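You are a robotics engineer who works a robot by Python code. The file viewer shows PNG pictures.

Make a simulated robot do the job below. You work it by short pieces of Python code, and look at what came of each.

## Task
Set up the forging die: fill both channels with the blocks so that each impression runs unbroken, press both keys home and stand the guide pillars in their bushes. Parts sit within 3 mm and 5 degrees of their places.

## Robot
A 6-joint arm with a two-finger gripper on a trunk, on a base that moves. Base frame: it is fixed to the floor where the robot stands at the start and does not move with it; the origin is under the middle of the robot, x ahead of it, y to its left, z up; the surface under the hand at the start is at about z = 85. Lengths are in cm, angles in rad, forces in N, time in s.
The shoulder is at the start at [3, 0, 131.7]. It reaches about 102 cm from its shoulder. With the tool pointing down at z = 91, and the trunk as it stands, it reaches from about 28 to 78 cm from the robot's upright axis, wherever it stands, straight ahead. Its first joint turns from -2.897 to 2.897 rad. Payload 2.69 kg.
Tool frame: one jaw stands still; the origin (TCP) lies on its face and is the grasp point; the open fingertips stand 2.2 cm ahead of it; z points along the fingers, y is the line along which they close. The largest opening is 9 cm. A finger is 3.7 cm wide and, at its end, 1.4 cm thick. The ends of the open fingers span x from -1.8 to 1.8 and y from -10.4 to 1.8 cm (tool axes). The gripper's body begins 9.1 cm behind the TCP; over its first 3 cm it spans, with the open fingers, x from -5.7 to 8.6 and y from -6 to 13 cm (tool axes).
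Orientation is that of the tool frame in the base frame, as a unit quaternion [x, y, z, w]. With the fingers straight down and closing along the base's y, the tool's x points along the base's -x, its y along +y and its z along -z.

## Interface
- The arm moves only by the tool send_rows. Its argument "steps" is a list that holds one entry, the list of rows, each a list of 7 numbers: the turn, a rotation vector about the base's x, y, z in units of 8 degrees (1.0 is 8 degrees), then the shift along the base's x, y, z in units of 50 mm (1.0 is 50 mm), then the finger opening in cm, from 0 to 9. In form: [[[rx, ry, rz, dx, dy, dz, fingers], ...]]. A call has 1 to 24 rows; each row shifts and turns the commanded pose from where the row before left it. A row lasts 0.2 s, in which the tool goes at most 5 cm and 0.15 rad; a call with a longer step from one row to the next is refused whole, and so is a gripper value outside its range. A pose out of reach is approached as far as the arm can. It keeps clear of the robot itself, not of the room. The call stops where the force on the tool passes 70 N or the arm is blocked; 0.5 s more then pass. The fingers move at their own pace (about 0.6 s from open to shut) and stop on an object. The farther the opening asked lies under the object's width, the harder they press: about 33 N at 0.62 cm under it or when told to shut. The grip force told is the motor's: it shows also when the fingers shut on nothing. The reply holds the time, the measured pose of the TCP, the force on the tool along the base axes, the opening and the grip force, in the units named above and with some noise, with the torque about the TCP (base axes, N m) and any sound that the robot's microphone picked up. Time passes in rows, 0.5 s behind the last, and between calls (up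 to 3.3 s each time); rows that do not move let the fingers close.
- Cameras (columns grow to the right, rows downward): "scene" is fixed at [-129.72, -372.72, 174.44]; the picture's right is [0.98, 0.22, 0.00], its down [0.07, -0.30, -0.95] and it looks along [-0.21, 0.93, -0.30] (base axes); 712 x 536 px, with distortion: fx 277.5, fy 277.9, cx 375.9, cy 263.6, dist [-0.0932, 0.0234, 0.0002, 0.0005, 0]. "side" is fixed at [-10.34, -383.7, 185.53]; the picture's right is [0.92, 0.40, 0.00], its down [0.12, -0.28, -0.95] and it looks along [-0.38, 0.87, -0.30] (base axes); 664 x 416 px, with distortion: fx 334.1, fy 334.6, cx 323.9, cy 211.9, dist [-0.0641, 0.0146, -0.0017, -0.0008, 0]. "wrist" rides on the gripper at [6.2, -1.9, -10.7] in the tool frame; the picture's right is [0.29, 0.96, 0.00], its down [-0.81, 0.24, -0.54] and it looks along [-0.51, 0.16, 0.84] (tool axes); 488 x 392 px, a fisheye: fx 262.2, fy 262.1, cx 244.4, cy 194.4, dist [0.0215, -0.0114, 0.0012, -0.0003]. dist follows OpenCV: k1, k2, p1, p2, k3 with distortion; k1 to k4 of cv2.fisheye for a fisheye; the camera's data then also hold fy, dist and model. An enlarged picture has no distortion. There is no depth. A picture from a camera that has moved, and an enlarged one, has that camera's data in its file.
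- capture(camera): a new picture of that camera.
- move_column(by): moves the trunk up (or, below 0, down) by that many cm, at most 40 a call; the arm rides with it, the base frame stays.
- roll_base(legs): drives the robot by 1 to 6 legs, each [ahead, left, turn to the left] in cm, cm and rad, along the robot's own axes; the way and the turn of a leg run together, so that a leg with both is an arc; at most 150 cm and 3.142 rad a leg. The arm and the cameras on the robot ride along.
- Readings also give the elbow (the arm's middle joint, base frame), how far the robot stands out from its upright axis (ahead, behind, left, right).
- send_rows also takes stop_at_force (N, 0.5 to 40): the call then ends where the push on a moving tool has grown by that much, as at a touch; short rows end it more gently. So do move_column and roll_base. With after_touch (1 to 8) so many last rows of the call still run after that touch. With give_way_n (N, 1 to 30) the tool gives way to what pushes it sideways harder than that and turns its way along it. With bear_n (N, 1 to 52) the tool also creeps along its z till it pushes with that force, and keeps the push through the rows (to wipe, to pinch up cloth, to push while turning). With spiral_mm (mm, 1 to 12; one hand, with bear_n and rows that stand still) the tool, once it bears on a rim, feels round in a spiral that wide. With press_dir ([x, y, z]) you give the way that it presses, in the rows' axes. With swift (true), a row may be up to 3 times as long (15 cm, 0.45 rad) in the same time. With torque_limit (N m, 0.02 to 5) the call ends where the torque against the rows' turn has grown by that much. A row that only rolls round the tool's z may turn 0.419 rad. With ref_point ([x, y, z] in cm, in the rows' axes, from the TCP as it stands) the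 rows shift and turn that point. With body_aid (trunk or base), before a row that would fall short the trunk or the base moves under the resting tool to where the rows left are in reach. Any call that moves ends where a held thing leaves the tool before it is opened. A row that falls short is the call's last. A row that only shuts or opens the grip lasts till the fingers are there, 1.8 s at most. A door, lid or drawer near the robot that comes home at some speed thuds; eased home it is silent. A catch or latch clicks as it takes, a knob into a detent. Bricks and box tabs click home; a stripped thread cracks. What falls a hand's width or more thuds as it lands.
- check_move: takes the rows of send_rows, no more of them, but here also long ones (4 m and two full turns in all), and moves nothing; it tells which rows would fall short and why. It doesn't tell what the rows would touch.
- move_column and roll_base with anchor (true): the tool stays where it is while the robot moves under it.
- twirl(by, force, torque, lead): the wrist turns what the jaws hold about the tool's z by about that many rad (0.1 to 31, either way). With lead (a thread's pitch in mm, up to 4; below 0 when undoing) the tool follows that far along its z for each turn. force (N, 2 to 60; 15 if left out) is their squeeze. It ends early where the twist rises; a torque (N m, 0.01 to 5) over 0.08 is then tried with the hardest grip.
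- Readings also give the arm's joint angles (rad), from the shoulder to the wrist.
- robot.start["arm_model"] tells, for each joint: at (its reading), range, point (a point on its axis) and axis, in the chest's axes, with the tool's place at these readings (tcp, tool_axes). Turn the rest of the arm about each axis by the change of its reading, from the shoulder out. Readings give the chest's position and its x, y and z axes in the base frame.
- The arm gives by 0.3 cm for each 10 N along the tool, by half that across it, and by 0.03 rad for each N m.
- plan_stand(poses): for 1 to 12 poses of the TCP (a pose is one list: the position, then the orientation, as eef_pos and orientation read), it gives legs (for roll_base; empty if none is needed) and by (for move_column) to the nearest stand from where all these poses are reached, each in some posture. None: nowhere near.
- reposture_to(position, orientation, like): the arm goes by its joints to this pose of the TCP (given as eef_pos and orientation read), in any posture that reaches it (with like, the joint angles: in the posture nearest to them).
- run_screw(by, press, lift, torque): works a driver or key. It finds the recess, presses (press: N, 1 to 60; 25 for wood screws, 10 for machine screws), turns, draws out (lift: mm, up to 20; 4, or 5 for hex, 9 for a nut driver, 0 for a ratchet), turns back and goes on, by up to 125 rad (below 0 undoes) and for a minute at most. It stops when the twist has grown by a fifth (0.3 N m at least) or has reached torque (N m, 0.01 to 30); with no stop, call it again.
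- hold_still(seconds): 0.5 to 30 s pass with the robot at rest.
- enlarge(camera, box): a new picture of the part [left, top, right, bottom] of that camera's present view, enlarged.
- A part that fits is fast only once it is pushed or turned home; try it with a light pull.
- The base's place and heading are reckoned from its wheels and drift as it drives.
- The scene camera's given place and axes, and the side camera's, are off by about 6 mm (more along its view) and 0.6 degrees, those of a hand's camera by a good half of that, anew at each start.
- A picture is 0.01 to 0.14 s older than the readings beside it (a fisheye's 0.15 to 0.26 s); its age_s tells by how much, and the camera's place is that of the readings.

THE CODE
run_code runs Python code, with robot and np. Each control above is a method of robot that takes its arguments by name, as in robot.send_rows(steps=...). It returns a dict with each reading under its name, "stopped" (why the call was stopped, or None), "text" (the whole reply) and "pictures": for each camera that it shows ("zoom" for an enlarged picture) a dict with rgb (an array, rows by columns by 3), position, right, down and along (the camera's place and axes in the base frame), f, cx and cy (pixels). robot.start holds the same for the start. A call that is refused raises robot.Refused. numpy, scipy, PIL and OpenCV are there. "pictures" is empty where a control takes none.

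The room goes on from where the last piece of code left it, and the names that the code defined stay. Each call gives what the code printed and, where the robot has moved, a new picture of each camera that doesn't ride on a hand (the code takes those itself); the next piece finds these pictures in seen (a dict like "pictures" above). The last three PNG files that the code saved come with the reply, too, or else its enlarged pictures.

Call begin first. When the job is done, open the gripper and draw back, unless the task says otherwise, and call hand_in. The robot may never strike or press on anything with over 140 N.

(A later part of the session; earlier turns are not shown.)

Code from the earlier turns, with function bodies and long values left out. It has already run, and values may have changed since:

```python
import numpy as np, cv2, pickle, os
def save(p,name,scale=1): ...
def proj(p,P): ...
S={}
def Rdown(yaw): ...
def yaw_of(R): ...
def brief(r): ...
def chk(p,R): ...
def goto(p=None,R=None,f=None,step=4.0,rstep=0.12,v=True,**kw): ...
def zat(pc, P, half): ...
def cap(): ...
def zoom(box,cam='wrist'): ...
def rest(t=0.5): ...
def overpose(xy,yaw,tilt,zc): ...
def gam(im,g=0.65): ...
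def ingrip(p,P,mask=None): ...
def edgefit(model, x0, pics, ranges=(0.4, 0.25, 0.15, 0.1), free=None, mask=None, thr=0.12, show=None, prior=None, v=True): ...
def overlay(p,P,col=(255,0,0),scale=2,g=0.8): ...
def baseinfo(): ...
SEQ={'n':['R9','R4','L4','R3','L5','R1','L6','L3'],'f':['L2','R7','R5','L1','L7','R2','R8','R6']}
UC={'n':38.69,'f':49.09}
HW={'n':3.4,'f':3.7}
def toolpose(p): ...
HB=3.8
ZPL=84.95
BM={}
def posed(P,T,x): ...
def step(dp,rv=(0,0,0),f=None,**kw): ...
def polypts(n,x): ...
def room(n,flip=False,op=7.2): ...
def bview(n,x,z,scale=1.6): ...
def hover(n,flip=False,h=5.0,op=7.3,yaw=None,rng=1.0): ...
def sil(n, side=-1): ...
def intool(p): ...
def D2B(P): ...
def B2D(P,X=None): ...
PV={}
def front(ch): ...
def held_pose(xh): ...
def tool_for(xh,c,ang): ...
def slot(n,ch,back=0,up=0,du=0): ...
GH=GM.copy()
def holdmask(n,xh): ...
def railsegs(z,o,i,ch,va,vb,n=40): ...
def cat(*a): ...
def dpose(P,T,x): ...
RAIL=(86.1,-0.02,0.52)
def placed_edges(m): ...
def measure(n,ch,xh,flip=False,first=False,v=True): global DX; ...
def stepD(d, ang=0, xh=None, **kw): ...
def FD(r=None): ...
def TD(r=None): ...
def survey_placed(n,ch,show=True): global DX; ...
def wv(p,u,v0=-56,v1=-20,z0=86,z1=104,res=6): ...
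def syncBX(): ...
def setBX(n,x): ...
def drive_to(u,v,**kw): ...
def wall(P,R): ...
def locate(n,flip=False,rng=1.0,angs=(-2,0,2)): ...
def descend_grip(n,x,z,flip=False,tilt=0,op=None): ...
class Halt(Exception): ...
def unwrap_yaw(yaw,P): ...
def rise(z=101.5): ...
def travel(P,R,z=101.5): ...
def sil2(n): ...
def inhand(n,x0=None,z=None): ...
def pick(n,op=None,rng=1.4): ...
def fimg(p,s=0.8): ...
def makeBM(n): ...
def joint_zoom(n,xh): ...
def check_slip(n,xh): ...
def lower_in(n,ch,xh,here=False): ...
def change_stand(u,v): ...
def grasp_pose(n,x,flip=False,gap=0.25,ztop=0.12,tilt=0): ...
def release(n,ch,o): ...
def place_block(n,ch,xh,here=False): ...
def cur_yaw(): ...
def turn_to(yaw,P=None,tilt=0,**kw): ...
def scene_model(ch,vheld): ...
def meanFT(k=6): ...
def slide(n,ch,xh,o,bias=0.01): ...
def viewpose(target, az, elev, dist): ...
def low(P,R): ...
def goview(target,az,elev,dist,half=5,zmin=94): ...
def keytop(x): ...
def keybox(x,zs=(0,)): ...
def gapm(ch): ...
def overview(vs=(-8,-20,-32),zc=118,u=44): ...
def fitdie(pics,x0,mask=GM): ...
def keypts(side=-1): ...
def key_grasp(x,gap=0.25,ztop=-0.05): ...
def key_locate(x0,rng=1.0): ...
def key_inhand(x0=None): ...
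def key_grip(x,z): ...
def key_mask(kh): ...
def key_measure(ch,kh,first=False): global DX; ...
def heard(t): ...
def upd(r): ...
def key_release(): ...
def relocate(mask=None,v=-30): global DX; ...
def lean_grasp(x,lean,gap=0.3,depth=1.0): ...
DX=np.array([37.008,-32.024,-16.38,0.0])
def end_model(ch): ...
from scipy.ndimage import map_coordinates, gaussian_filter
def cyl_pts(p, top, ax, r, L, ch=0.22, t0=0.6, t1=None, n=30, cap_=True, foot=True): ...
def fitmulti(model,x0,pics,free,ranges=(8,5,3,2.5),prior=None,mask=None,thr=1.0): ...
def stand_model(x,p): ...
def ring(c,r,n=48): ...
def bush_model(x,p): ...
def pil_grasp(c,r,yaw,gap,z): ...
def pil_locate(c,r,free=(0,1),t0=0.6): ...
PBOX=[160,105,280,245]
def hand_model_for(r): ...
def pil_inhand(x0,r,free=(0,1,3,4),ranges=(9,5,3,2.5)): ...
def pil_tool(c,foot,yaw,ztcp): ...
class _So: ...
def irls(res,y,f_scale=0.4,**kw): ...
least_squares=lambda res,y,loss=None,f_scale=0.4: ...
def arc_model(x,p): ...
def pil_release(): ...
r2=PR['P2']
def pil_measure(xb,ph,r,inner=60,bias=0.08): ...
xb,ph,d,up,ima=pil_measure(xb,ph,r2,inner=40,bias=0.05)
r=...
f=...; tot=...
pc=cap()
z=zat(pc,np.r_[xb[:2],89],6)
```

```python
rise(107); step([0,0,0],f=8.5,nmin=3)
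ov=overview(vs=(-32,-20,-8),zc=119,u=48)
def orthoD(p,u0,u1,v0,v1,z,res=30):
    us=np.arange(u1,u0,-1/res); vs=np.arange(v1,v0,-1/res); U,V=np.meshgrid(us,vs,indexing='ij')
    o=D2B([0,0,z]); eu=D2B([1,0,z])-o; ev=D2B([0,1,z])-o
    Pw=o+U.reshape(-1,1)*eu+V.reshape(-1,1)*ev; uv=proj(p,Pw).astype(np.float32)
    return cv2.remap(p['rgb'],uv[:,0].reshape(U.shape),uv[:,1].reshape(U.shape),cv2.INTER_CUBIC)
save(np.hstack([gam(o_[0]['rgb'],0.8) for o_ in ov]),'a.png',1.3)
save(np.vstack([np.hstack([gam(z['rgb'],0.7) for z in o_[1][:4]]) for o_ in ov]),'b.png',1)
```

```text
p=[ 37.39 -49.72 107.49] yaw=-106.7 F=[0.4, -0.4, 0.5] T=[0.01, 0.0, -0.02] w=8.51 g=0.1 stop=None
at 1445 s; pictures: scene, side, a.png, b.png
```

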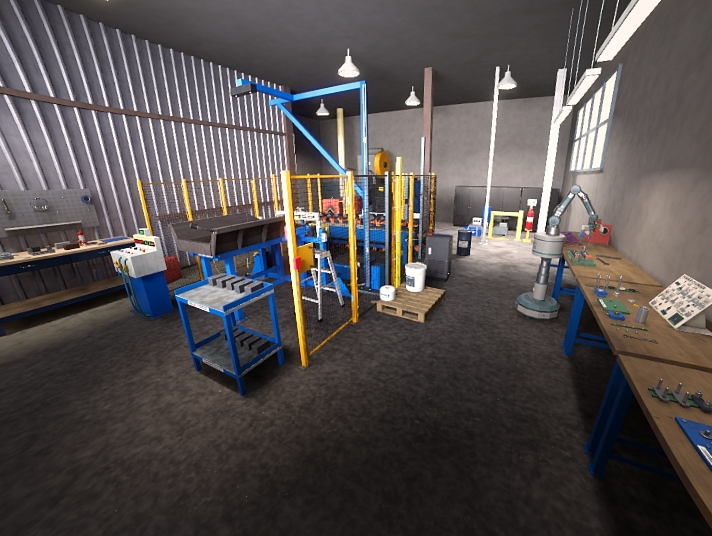

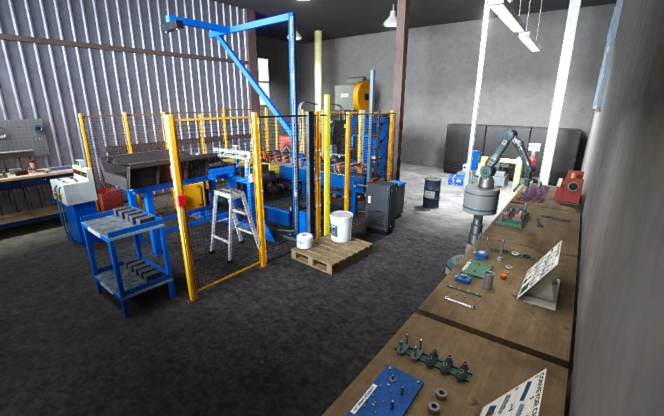

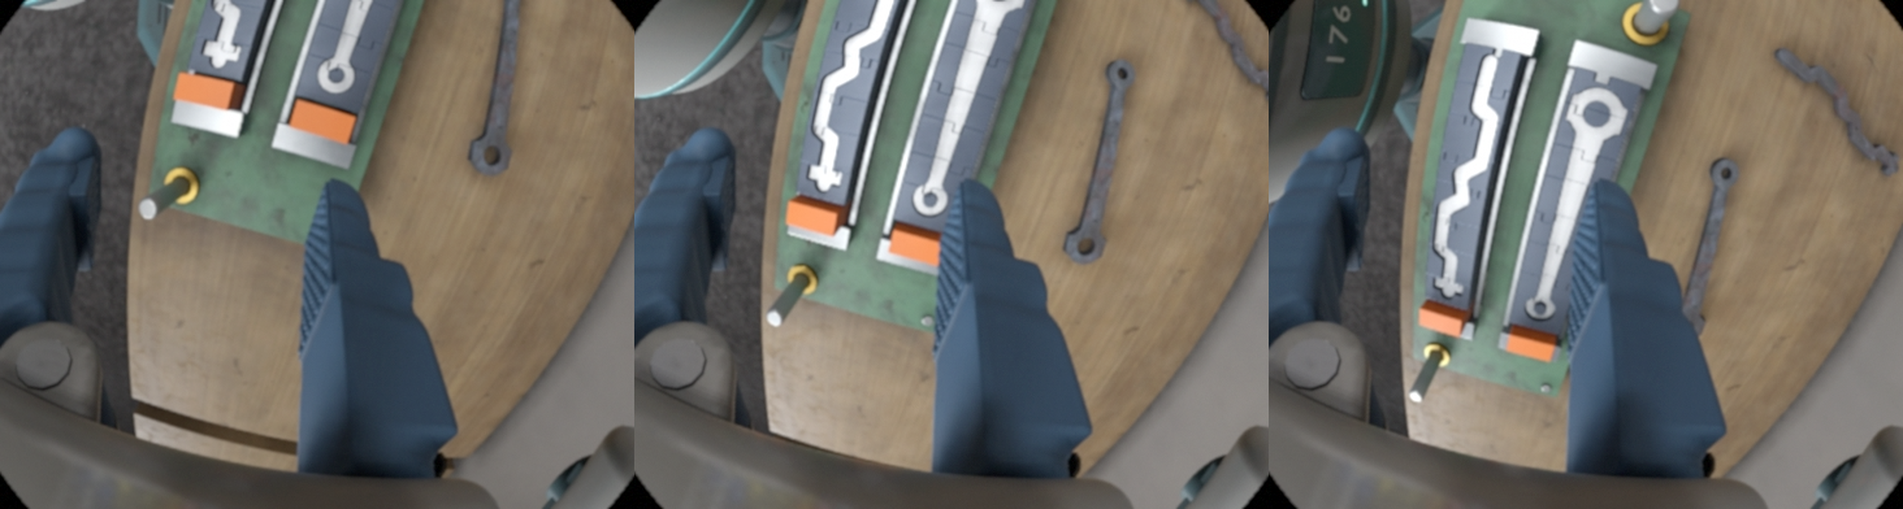

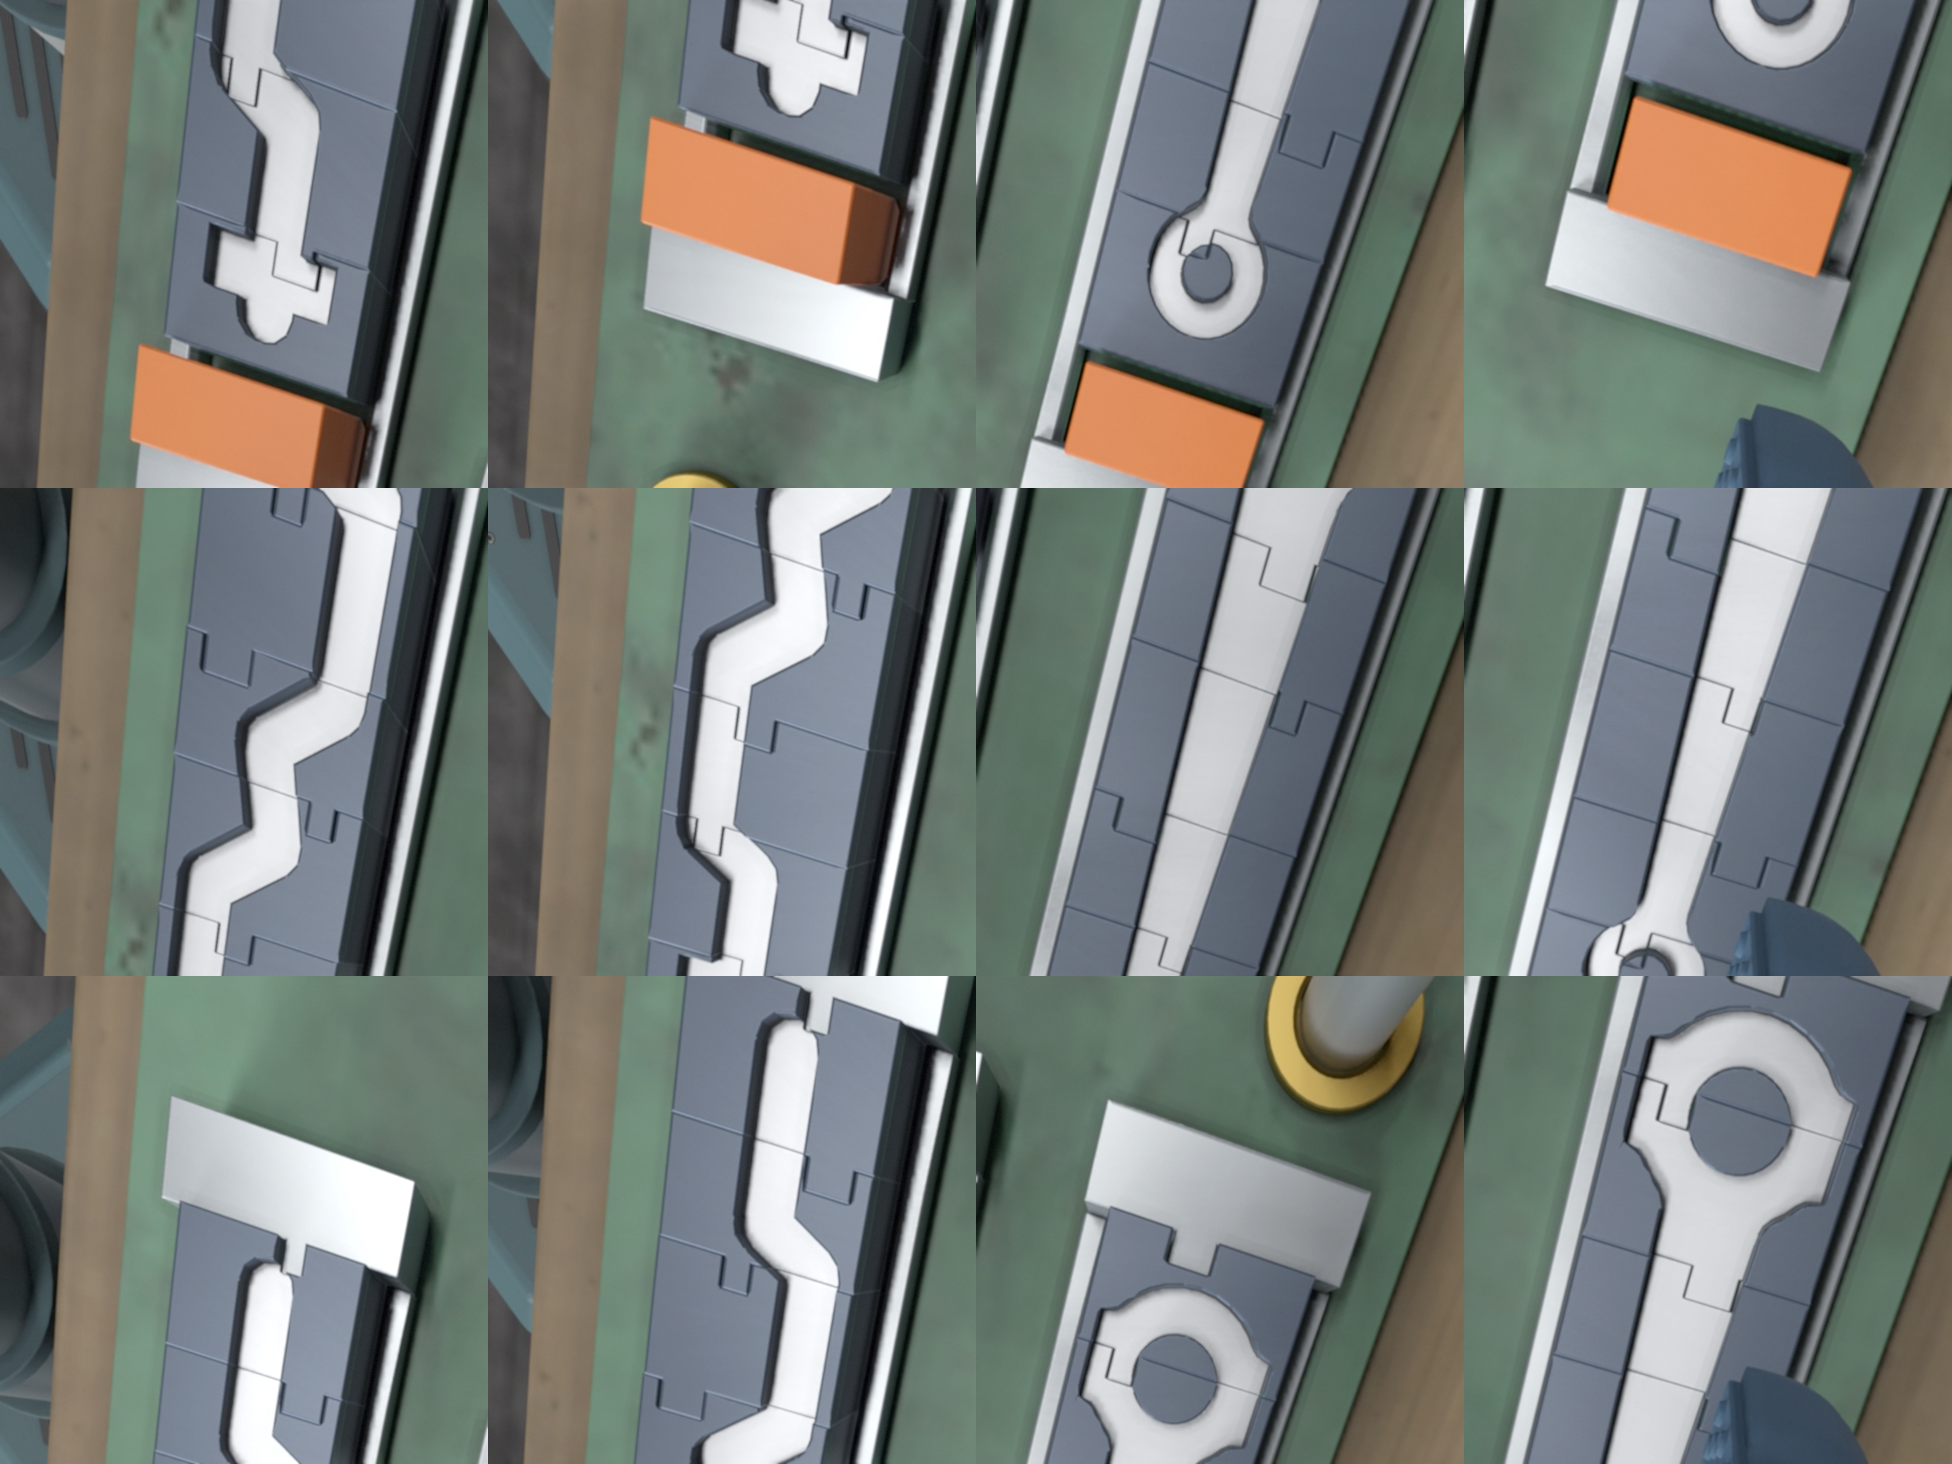

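```python
for c in 'nf':
    print(c,'HW',HW[c],[(m,round(float(BM[m]['L']),2),round(float(BM[m]['W']),2),round(float(PV[m][1]),2)) for m in SEQ[c]],'sum',round(sum(BM[m]['L'] for m in SEQ[c]),2))
m0=SEQ['f'][0]; vs=PV[m0][1]-BM[m0]['L']/2; print('seam v',vs)
P,R=overpose(D2B([49.1,vs,0])[:2],DX[2]-90,12,108.5); print(np.round(B2D(P),1),low(P,R),chk(P,R)['text'][:60])
goto(P,R,step=2); rest(); pc=cap(); zr=zat(pc,D2B([49.1,vs,88.75]),3.0)
o=orthoD(zr,49.1-3,49.1+3,vs-3,vs+3,88.75,res=150); save(gam(o,0.7),'b.png',1); print(np.round(B2D(zr['position']),2))
```

```text
n HW 3.4 [('R9', 3.57, 5.2, -6.69), ('R4', 2.97, 5.2, -10.0), ('L4', 3.67, 5.2, -13.3), ('R3', 2.87, 5.2, -16.58), ('L5', 3.77, 5.2, -19.89), ('R1', 3.17, 5.2, -23.34), ('L6', 3.57, 5.2, -26.76), ('L3', 3.17, 5.2, -30.07)] sum 26.76
f HW 3.7 [('L2', 3.27, 5.8, -6.56), ('R7', 3.77, 5.8, -10.05), ('R5', 2.97, 5.8, -13.46), ('L1', 3.57, 5.8, -16.76), ('L7', 3.07, 5.8, -20.05), ('R2', 3.47, 5.8, -23.3), ('R8', 2.87, 5.8, -26.45), ('R6', 3.77, 5.8, -29.77)] sum 26.76
seam v -8.19496228554007
[ 50.3 -12.1  96.7] 94.04730654871575 every row is in reach
p=[ 45.28 -26.34  96.49] yaw=-106.2 F=[-0.4, -0.5, 0.0] T=[0.01, 0.0, -0.01] w=8.51 g=0.1 stop=None
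[ 49.53  -8.21 108.31]
at 1447 s; pictures: scene, side, b.png
```

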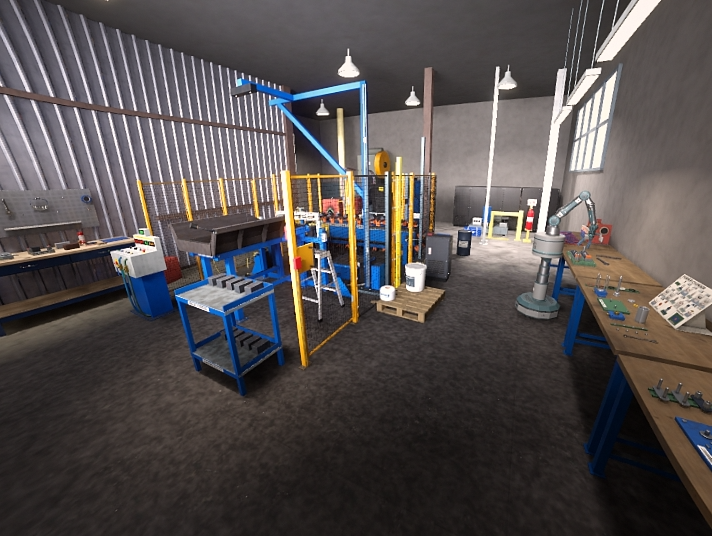

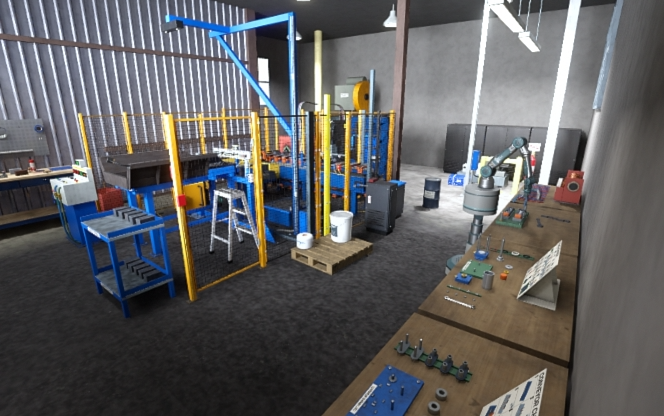

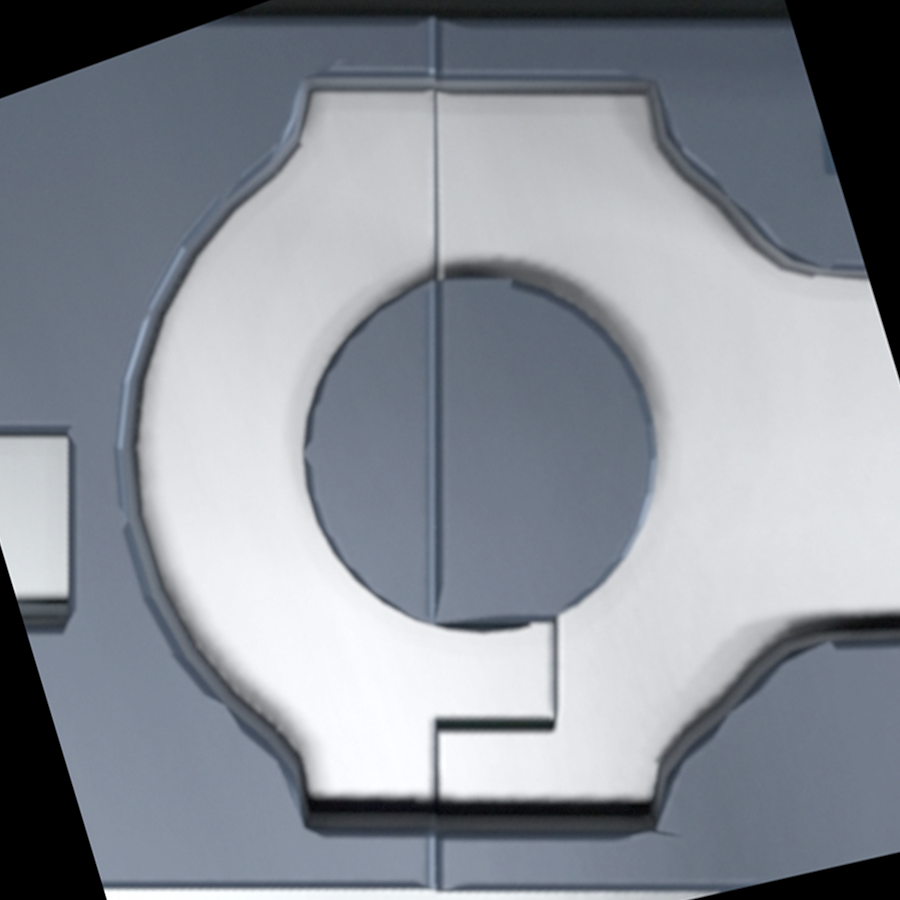

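```python
g=gaussian_filter(o.astype(float).mean(2),1.5)
def edge_r(cx,cy,th,r0,r1,rising=True):
    rs=np.arange(r0,r1,0.25); v=map_coordinates(g,[cy+rs*np.sin(th),cx+rs*np.cos(th)],order=1)
    d=np.gradient(v); j=(d if rising else -d).argmax(); return rs[j]
ths=np.radians(np.arange(0,360,2.0)); pts=[]
for th in ths:
    rr=edge_r(480,452,th,160,195); pts.append((480+rr*np.cos(th),452+rr*np.sin(th),np.degrees(th)))
pts=np.array(pts); Lk=pts[:,0]<425; Rk=(pts[:,0]>450)&~((pts[:,2]>55)&(pts[:,2]<110))
def res(y): return np.r_[np.hypot(pts[Lk,0]-y[0],pts[Lk,1]-y[2])-y[4],np.hypot(pts[Rk,0]-y[1],pts[Rk,1]-y[3])-y[4]]
s=irls(res,[480,480,452,452,176],1.0); print(np.round(s.x,1),'c',(s.x[0]-s.x[1])/150,np.median(abs(s.fun)))
rr=np.hypot(pts[:,0]-480.5,pts[:,1]-452); print(np.round(rr[::5],1))
# outer ring, top edge
out=[]
for th in np.radians(np.r_[np.arange(128,234,2.0)]):
    r_=edge_r(480,452,th,325,355,rising=False); out.append((480+r_*np.cos(th),452+r_*np.sin(th)))
out=np.array(out); s2=irls(lambda y:np.hypot(out[:,0]-y[0],out[:,1]-y[1])-y[2],[480,452,340],1.0); print('outer left',np.round(s2.x,1))
im=gam(o,0.7).copy()
for p_ in np.r_[pts[:,:2],out]: cv2.circle(im,(int(p_[0]),int(p_[1])),1,(255,0,0),-1)
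save(im,'b.png',1)
```

```text
[494.6 465.5 451.1 449.4 190.2] c 0.19400269823606248 1.7100627414109795
[175.8 176.8 171.5 177.3 178.6 179.4 180.  181.1 180.4 180.3 180.1 180.7 179.3 178.8 178.1 177.9 177.7 177.7 177.8 177.5 177.5 176.9 177.4 178.1 178.5 186.2
 191.3 192.3 194.2 194.6 193.8 194.4 174.1 174.3 175.8 175.8]
outer left [483.9 451.  344.8]
at 1447 s; pictures: b.png
```

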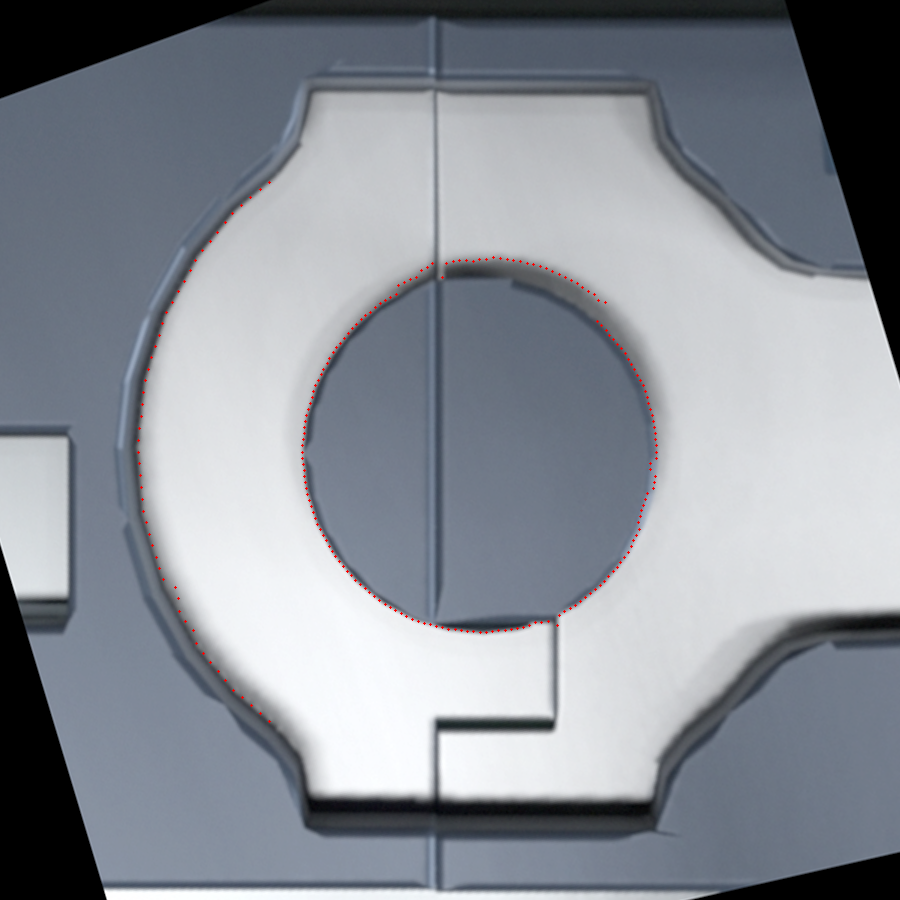

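```python
def ring_c(zs):
    oo=np.mean([orthoD(z_,49.1-3,49.1+3,vs-3,vs+3,88.75,res=150).astype(float) for z_ in zs],0)
    bl=gaussian_filter((oo[...,2]-oo[...,0])/(oo.mean(2)+8),1.2); pts=[]
    for th in np.radians(np.arange(0,360,2.0)):
        rs=np.arange(155,200,0.25); v=map_coordinates(bl,[452+rs*np.sin(th),480+rs*np.cos(th)],order=1)
        lv=(v[:16].mean()+v[-16:].mean())/2; j=np.where(v>lv)[0].max(); pts.append((480+rs[j]*np.cos(th),452+rs[j]*np.sin(th),np.degrees(th)))
    pts=np.array(pts); Lk=pts[:,0]<425; Rk=(pts[:,0]>520)&~((pts[:,2]>60)&(pts[:,2]<110))
    res=lambda y: np.r_[np.hypot(pts[Lk,0]-y[0],pts[Lk,1]-y[2])-y[4],np.hypot(pts[Rk,0]-y[1],pts[Rk,1]-y[3])-y[4]]
    s=irls(res,[480,480,452,452,176],1.0); print(np.round(s.x,1),'c %.3f'%((s.x[0]-s.x[1])/150),'med',np.median(abs(s.fun)).round(2))
    im=gam(oo.astype(np.uint8),0.7).copy()
    for p_ in pts[Lk|Rk]: cv2.circle(im,(int(p_[0]),int(p_[1])),1,(255,0,0),-1)
    return im[230:680,255:705]
im=ring_c([zr]+[zat(pc,D2B([49.1,vs,88.75]),3.0) for i in range(3)]); save(im,'b.png',2)
# ends of the stacks, straight from above
EV=[]
for c in 'fn':
    P,R=overpose(D2B([UC[c],-33.0,0])[:2],DX[2]-90,10,111.5); rise(101); goto([P[0],P[1],max(P[2],101)],R,step=2.5,v=False); goto(P,R,step=1.5); print('low',round(low(P,R),1)); rest(); pc2=cap()
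    EV.append(zat(pc2,D2B([UC[c],-33,88.5]),4.5))
save(np.hstack([gam(orthoD(z_,UC[c]-4,UC[c]+4,-37.5,-29,88.75,res=100),0.7) for z_,c in zip(EV,'fn')]),'c.png',1)
print([np.round(B2D(z_['position']),2) for z_ in EV])
```

```text
[483.4 477.1 452.4 454.6 179.2] c 0.042 med 0.26
p=[ 38.27 -50.51  99.83] yaw=-106.3 F=[0.6, -0.4, 1.1] T=[-0.02, -0.01, 0.01] w=8.51 g=0.1 stop=None
low 97.3
p=[ 28.33 -47.61  99.62] yaw=-106.2 F=[0.7, 0.7, -0.6] T=[0.03, -0.01, 0.04] w=8.51 g=0.1 stop=None
low 97.3
[array([ 49.35, -33.17, 111.31]), array([ 39.1 , -33.13, 111.3 ])]
at 1454 s; pictures: scene, side, b.png, c.png
```

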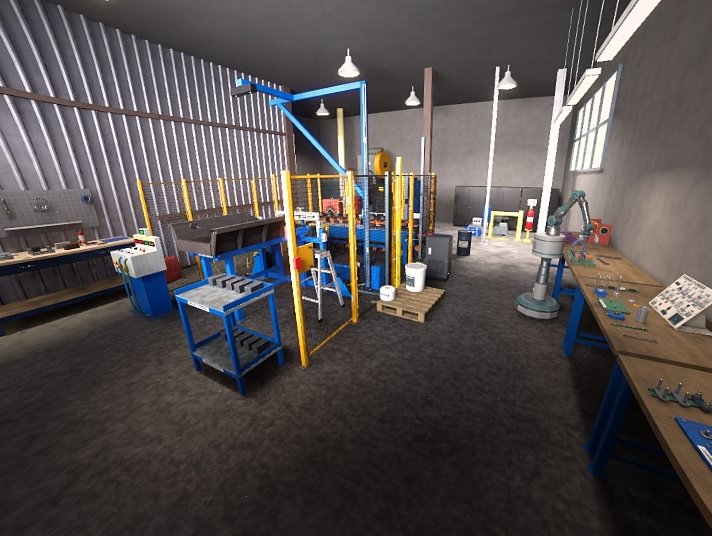

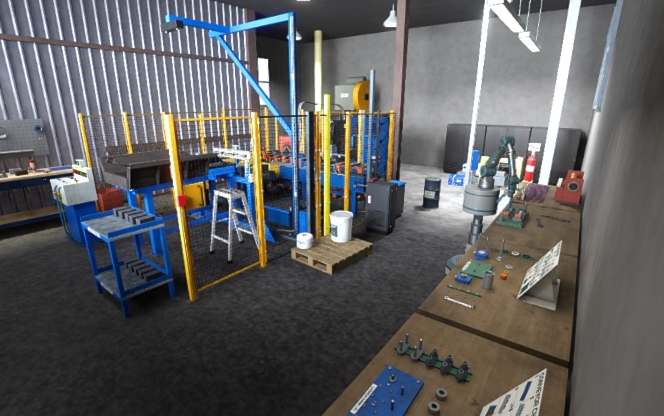

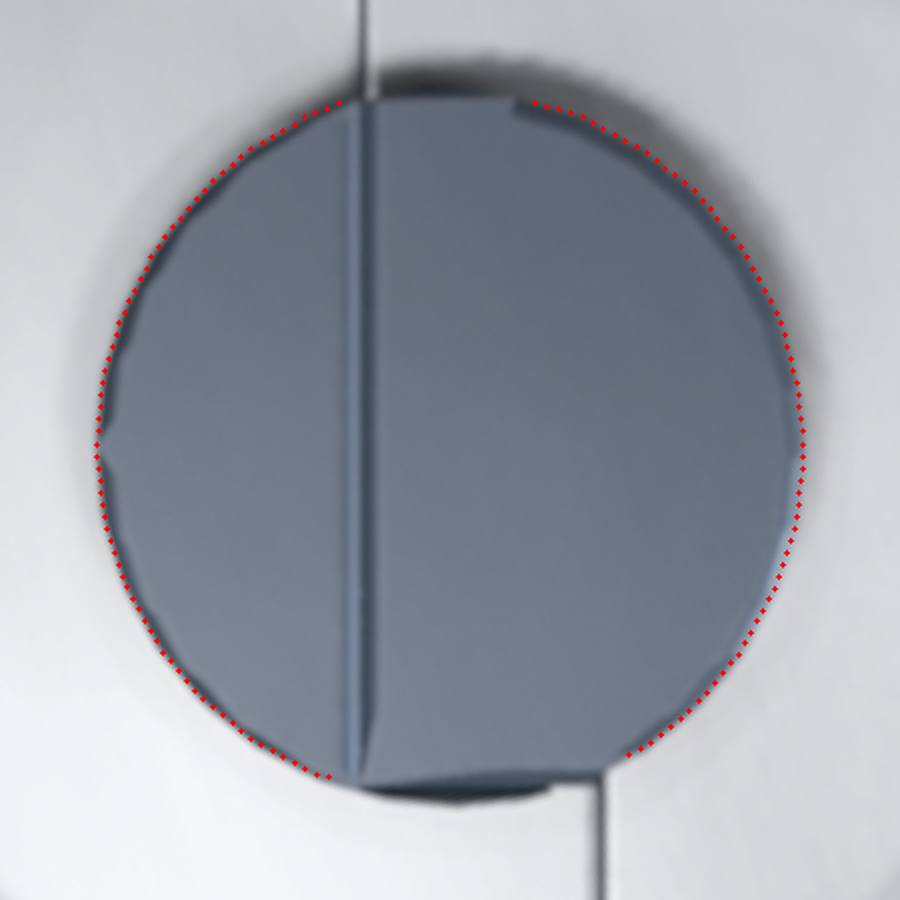

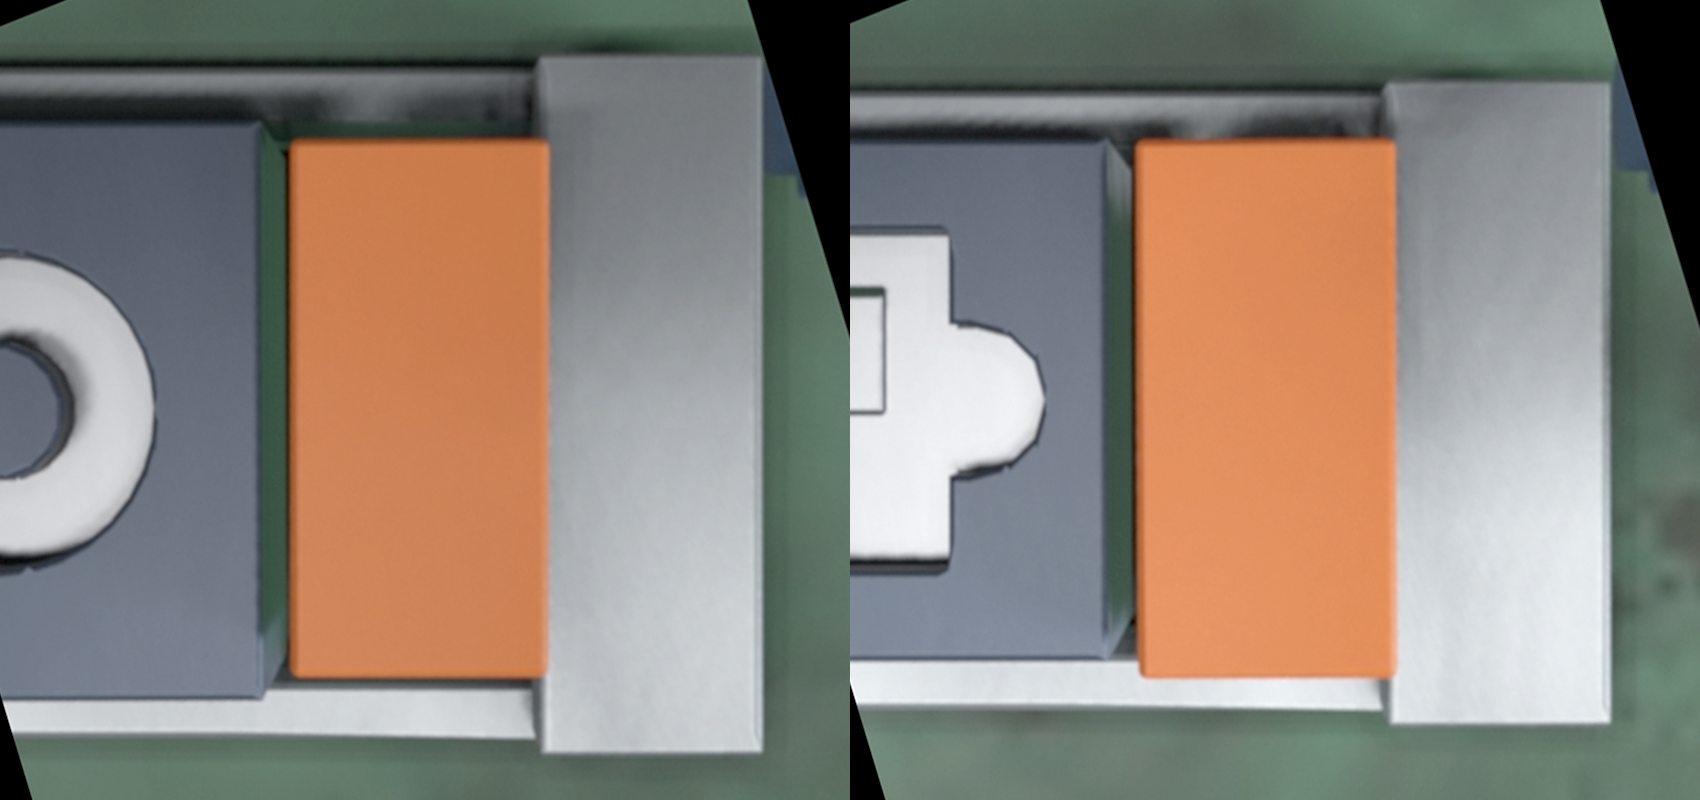

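```python
print(RAIL)
rise(104); b=B2D([*baseinfo()[:2],0])
travel(D2B([b[0]+46,b[1]-18,0]),Rdown(DX[2]-90),z=105)
r=drive_to(0.5,-2.0)
if r['stopped']: raise Halt(r['text'])
relocate(); save(relocate.im,'w.png',1); print(DX)
```

```text
(86.1, -0.02, 0.52)
p=[ 45.63 -41.22 105.03] yaw=-106.6 F=[-0.1, 0.7, 0.0] T=[-0.01, -0.03, 0.0] w=8.51 g=0.1 stop=None
base [ 0.6 -2.2] p=[ 39.42 -32.89 104.9 ] yaw=-106.5 F=[-0.7, 0.7, -0.2] T=[-0.02, 0.01, -0.03] w=8.51 g=0.0 stop=None
p=[ 38.9  -43.08 107.86] yaw=-106.4 F=[-0.4, 0.3, -0.2] T=[-0.02, 0.04, 0.02] w=8.51 g=0.1 stop=None
die moved by [-0.06 -0.18  0.22] med 0.054 n 520
Traceback (most recent call last):
  File "code146", line 6, in <module>
    relocate(); save(relocate.im,'w.png',1); print(DX)
    ~~~~~~~~^^
  File "code94", line 21, in relocate
    if edgefit.med>0.045: save(relocate.im,'w.png'); raise Halt('die not found')
                                                     ^^^^^^^^^^^^^^^^^^^^^^^^^^^
Halt: die not found
at 1461 s; pictures: scene, side, w.png
```

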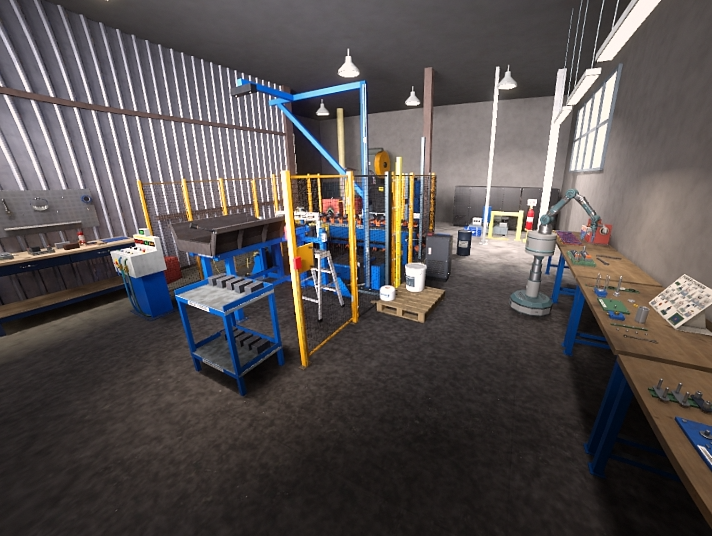

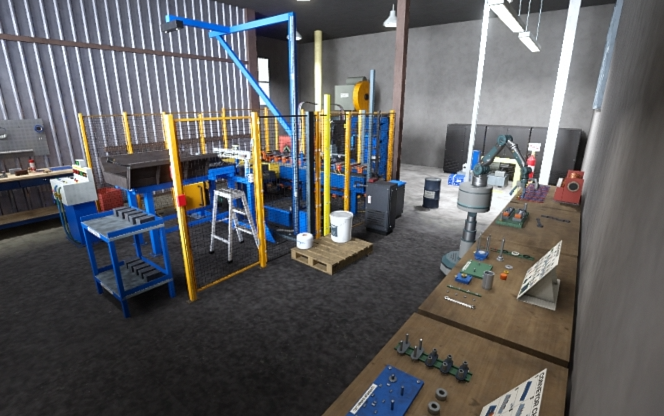

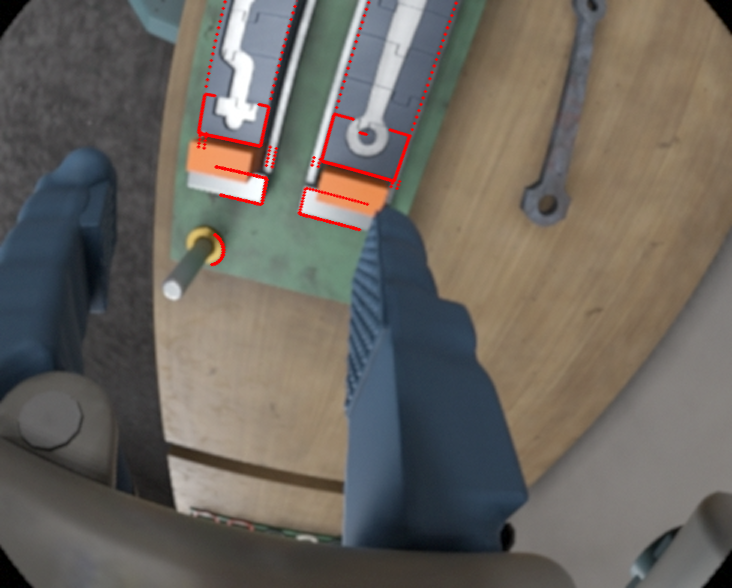

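```python
DX=DX+[-0.06,-0.18,0.22,0]; SH={m:0.0 for c in 'nf' for m in SEQ[c]}
def stack_model(ch,idx):
    parts=[]
    for i in idx:
        m=SEQ[ch][i]; b=BM[m]; P,T=b['P'],b['T']
        k=(np.abs(P[:,1])>b['W']/2-0.1)|((P[:,0]<0)&(P[:,2]>-0.1)&(np.abs(T[:,1])>0.9))
        if i==7: k|=P[:,0]>b['L']/2-0.05
        parts.append(posed(P[k],T[k],[PV[m][0],PV[m][1]-SH[m],-90,ZPL+HB]))
    return cat(*parts)
def seam_v(ch,j): m=SEQ[ch][j]; return PV[m][1]+BM[m]['L']/2-SH[m]   # seam between blocks j-1 and j (0-based)
def stack_fit(ch,j,first=False):
    global DX
    rest(); pc=cap(); zz=zoom([85,0,305,220]); P,T=stack_model(ch,[i for i in range(j-3,j+2) if 0<=i<8]); x=np.r_[DX[:3],0,0,0]
    pr=lambda y:np.r_[np.full(6,y[3]*0.1),np.full(4,(y[2]-DX[2])*0.03)]
    x=edgefit(lambda x:dpose(P,T,x),x,[zz],ranges=(0.35,0.25,0.15,0.1,0.08) if first else (0.2,0.15,0.1,0.08),free=[0,1,2,3],mask=GH,v=False,prior=pr); DX=x[:4].copy()
    tp,tR=toolpose(pc); c=B2D(tp); W=BM[SEQ[ch][j]]['W']; uc=np.mean([PV[SEQ[ch][i]][0] for i in (j-1,j)])
    o=dict(gap=c[0]-uc-W/2,dv=c[1]-seam_v(ch,j),up=c[2]-88.75,ang=(yaw_of(tR)-(DX[2]-90)+180)%360-180)
    print('jaw gap %.2f dv %.2f up %.2f ang %.2f die %s med %.3f n %d F %s'%(o['gap'],o['dv'],o['up'],o['ang'],np.round(DX,2),edgefit.med,edgefit.n,FD()))
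    Q=dpose(P,T,x)[0]; o['im']=overlay(zz,Q[~ingrip(zz,Q,GH)],scale=1.6,g=0.75); return o
ch='n'; j=7; W=5.2
P=D2B([UC[ch]+W/2+0.35,seam_v(ch,j),93.6]); R=Rdown(DX[2]-90)
travel(P,R,z=102); goto(P,R,f=W+1.0,step=1.5,stop_at_force=5)
o=stack_fit(ch,j,True); save(o['im'],'b.png',1)
```

```text
p=[ 32.07 -39.86 102.05] yaw=-106.1 F=[0.3, -0.4, 0.2] T=[0.01, -0.01, 0.04] w=8.51 g=0.1 stop=None
p=[ 32.56 -39.72  93.63] yaw=-106.1 F=[-0.4, -0.6, 0.4] T=[0.02, 0.03, 0.0] w=6.24 g=0.0 stop=None
jaw gap 0.56 dv -0.01 up 4.88 ang 0.08 die [ 37.09 -32.09 -16.18   0.03] med 0.015 n 269 F [-0.1  0.1  0. ]
at 1467 s; pictures: scene, side, b.png
```

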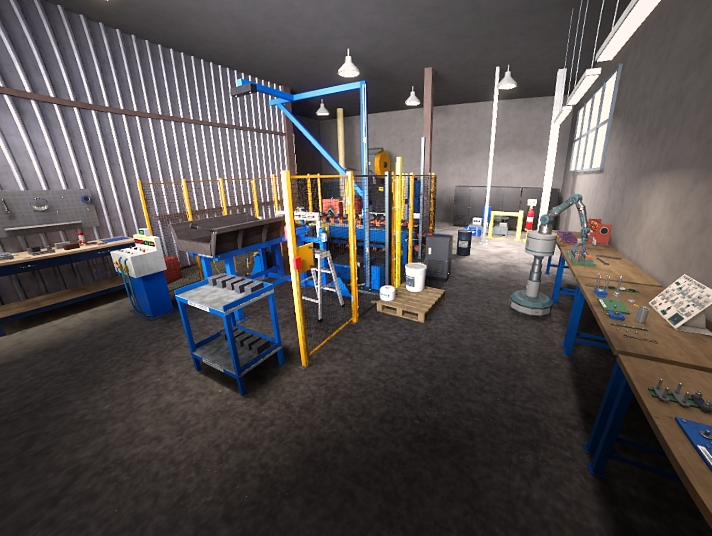

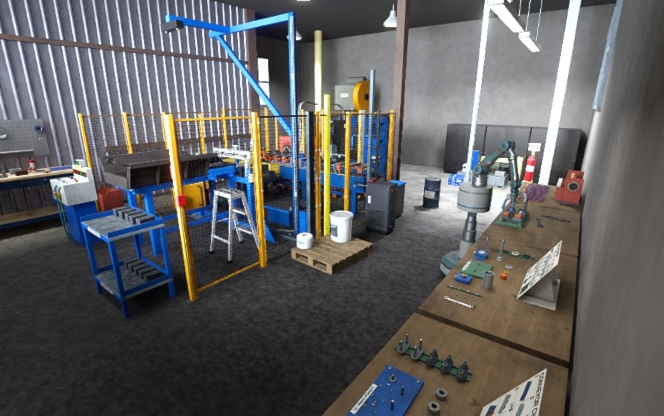

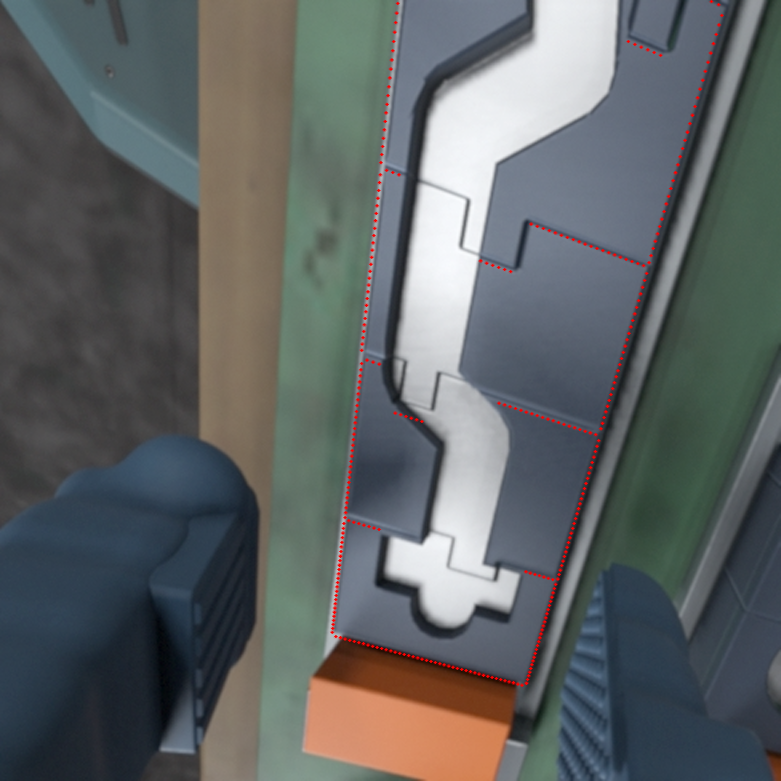

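```python
def stack_down(ch,j,o):
    W=BM[SEQ[ch][j]]['W']
    stepD([0.4-o['gap'],-o['dv'],0]); r=stepD([0,0,0.15-o['up']],step=0.5,stop_at_force=4)
    if r['stopped']: raise Halt(brief(r))
    o=stack_fit(ch,j)
    stepD([0.03-o['gap'],-o['dv'],0],step=0.15); o=stack_fit(ch,j); return o
def stack_grip(ch,j):
    W=BM[SEQ[ch][j]]['W']
    step([0,0,0],f=W+0.35,nmin=2); r=step([0,0,0],f=W-0.35,nmin=4); rest(); print(brief(r),FD(),TD())
    for i in range(3):
        f=FD()
        if abs(f[0])<1.2 and abs(f[2])<2: break
        stepD([f[0]/80,0,f[2]/40]); rest(); print('  nulled',FD(),TD())
o=stack_down(ch,j,o); ima=o['im']
if abs(o['gap'])>0.15: save(ima,'b.png',1); raise Halt('gap')
SB=[85,0,305,220]; zA=zoom(SB)
stack_grip(ch,j); o=stack_fit(ch,j); save(np.hstack([ima,o['im']]),'b.png',1)
```

```text
jaw gap 0.36 dv -0.05 up 0.23 ang 0.52 die [ 37.04 -32.13 -16.65   0.04] med 0.015 n 169 F [-0.1 -0.3 -0.1]
jaw gap 0.10 dv 0.00 up 0.21 ang 0.31 die [ 37.1  -32.21 -16.4   -0.04] med 0.011 n 159 F [0.2 0.6 0.4]
p=[ 32.01 -39.55  88.94] yaw=-106.0 F=[-2.5, -0.3, 0.9] T=[0.06, 0.04, 0.01] w=5.22 g=16.4 stop=None [-2.7 -1.3  1.4] [ 0.07 -0.01  0.02]
  nulled [-3.3 -1.3  1.1] [-0.    0.05 -0.03]
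  nulled [ 0.9 -2.2  0.2] [-0.02 -0.01 -0.02]
jaw gap -0.04 dv -0.02 up 0.19 ang 0.41 die [ 37.02 -32.15 -16.52   0.03] med 0.011 n 145 F [ 1.5 -2.5 -0.2]
at 1476 s; pictures: scene, side, b.png
```

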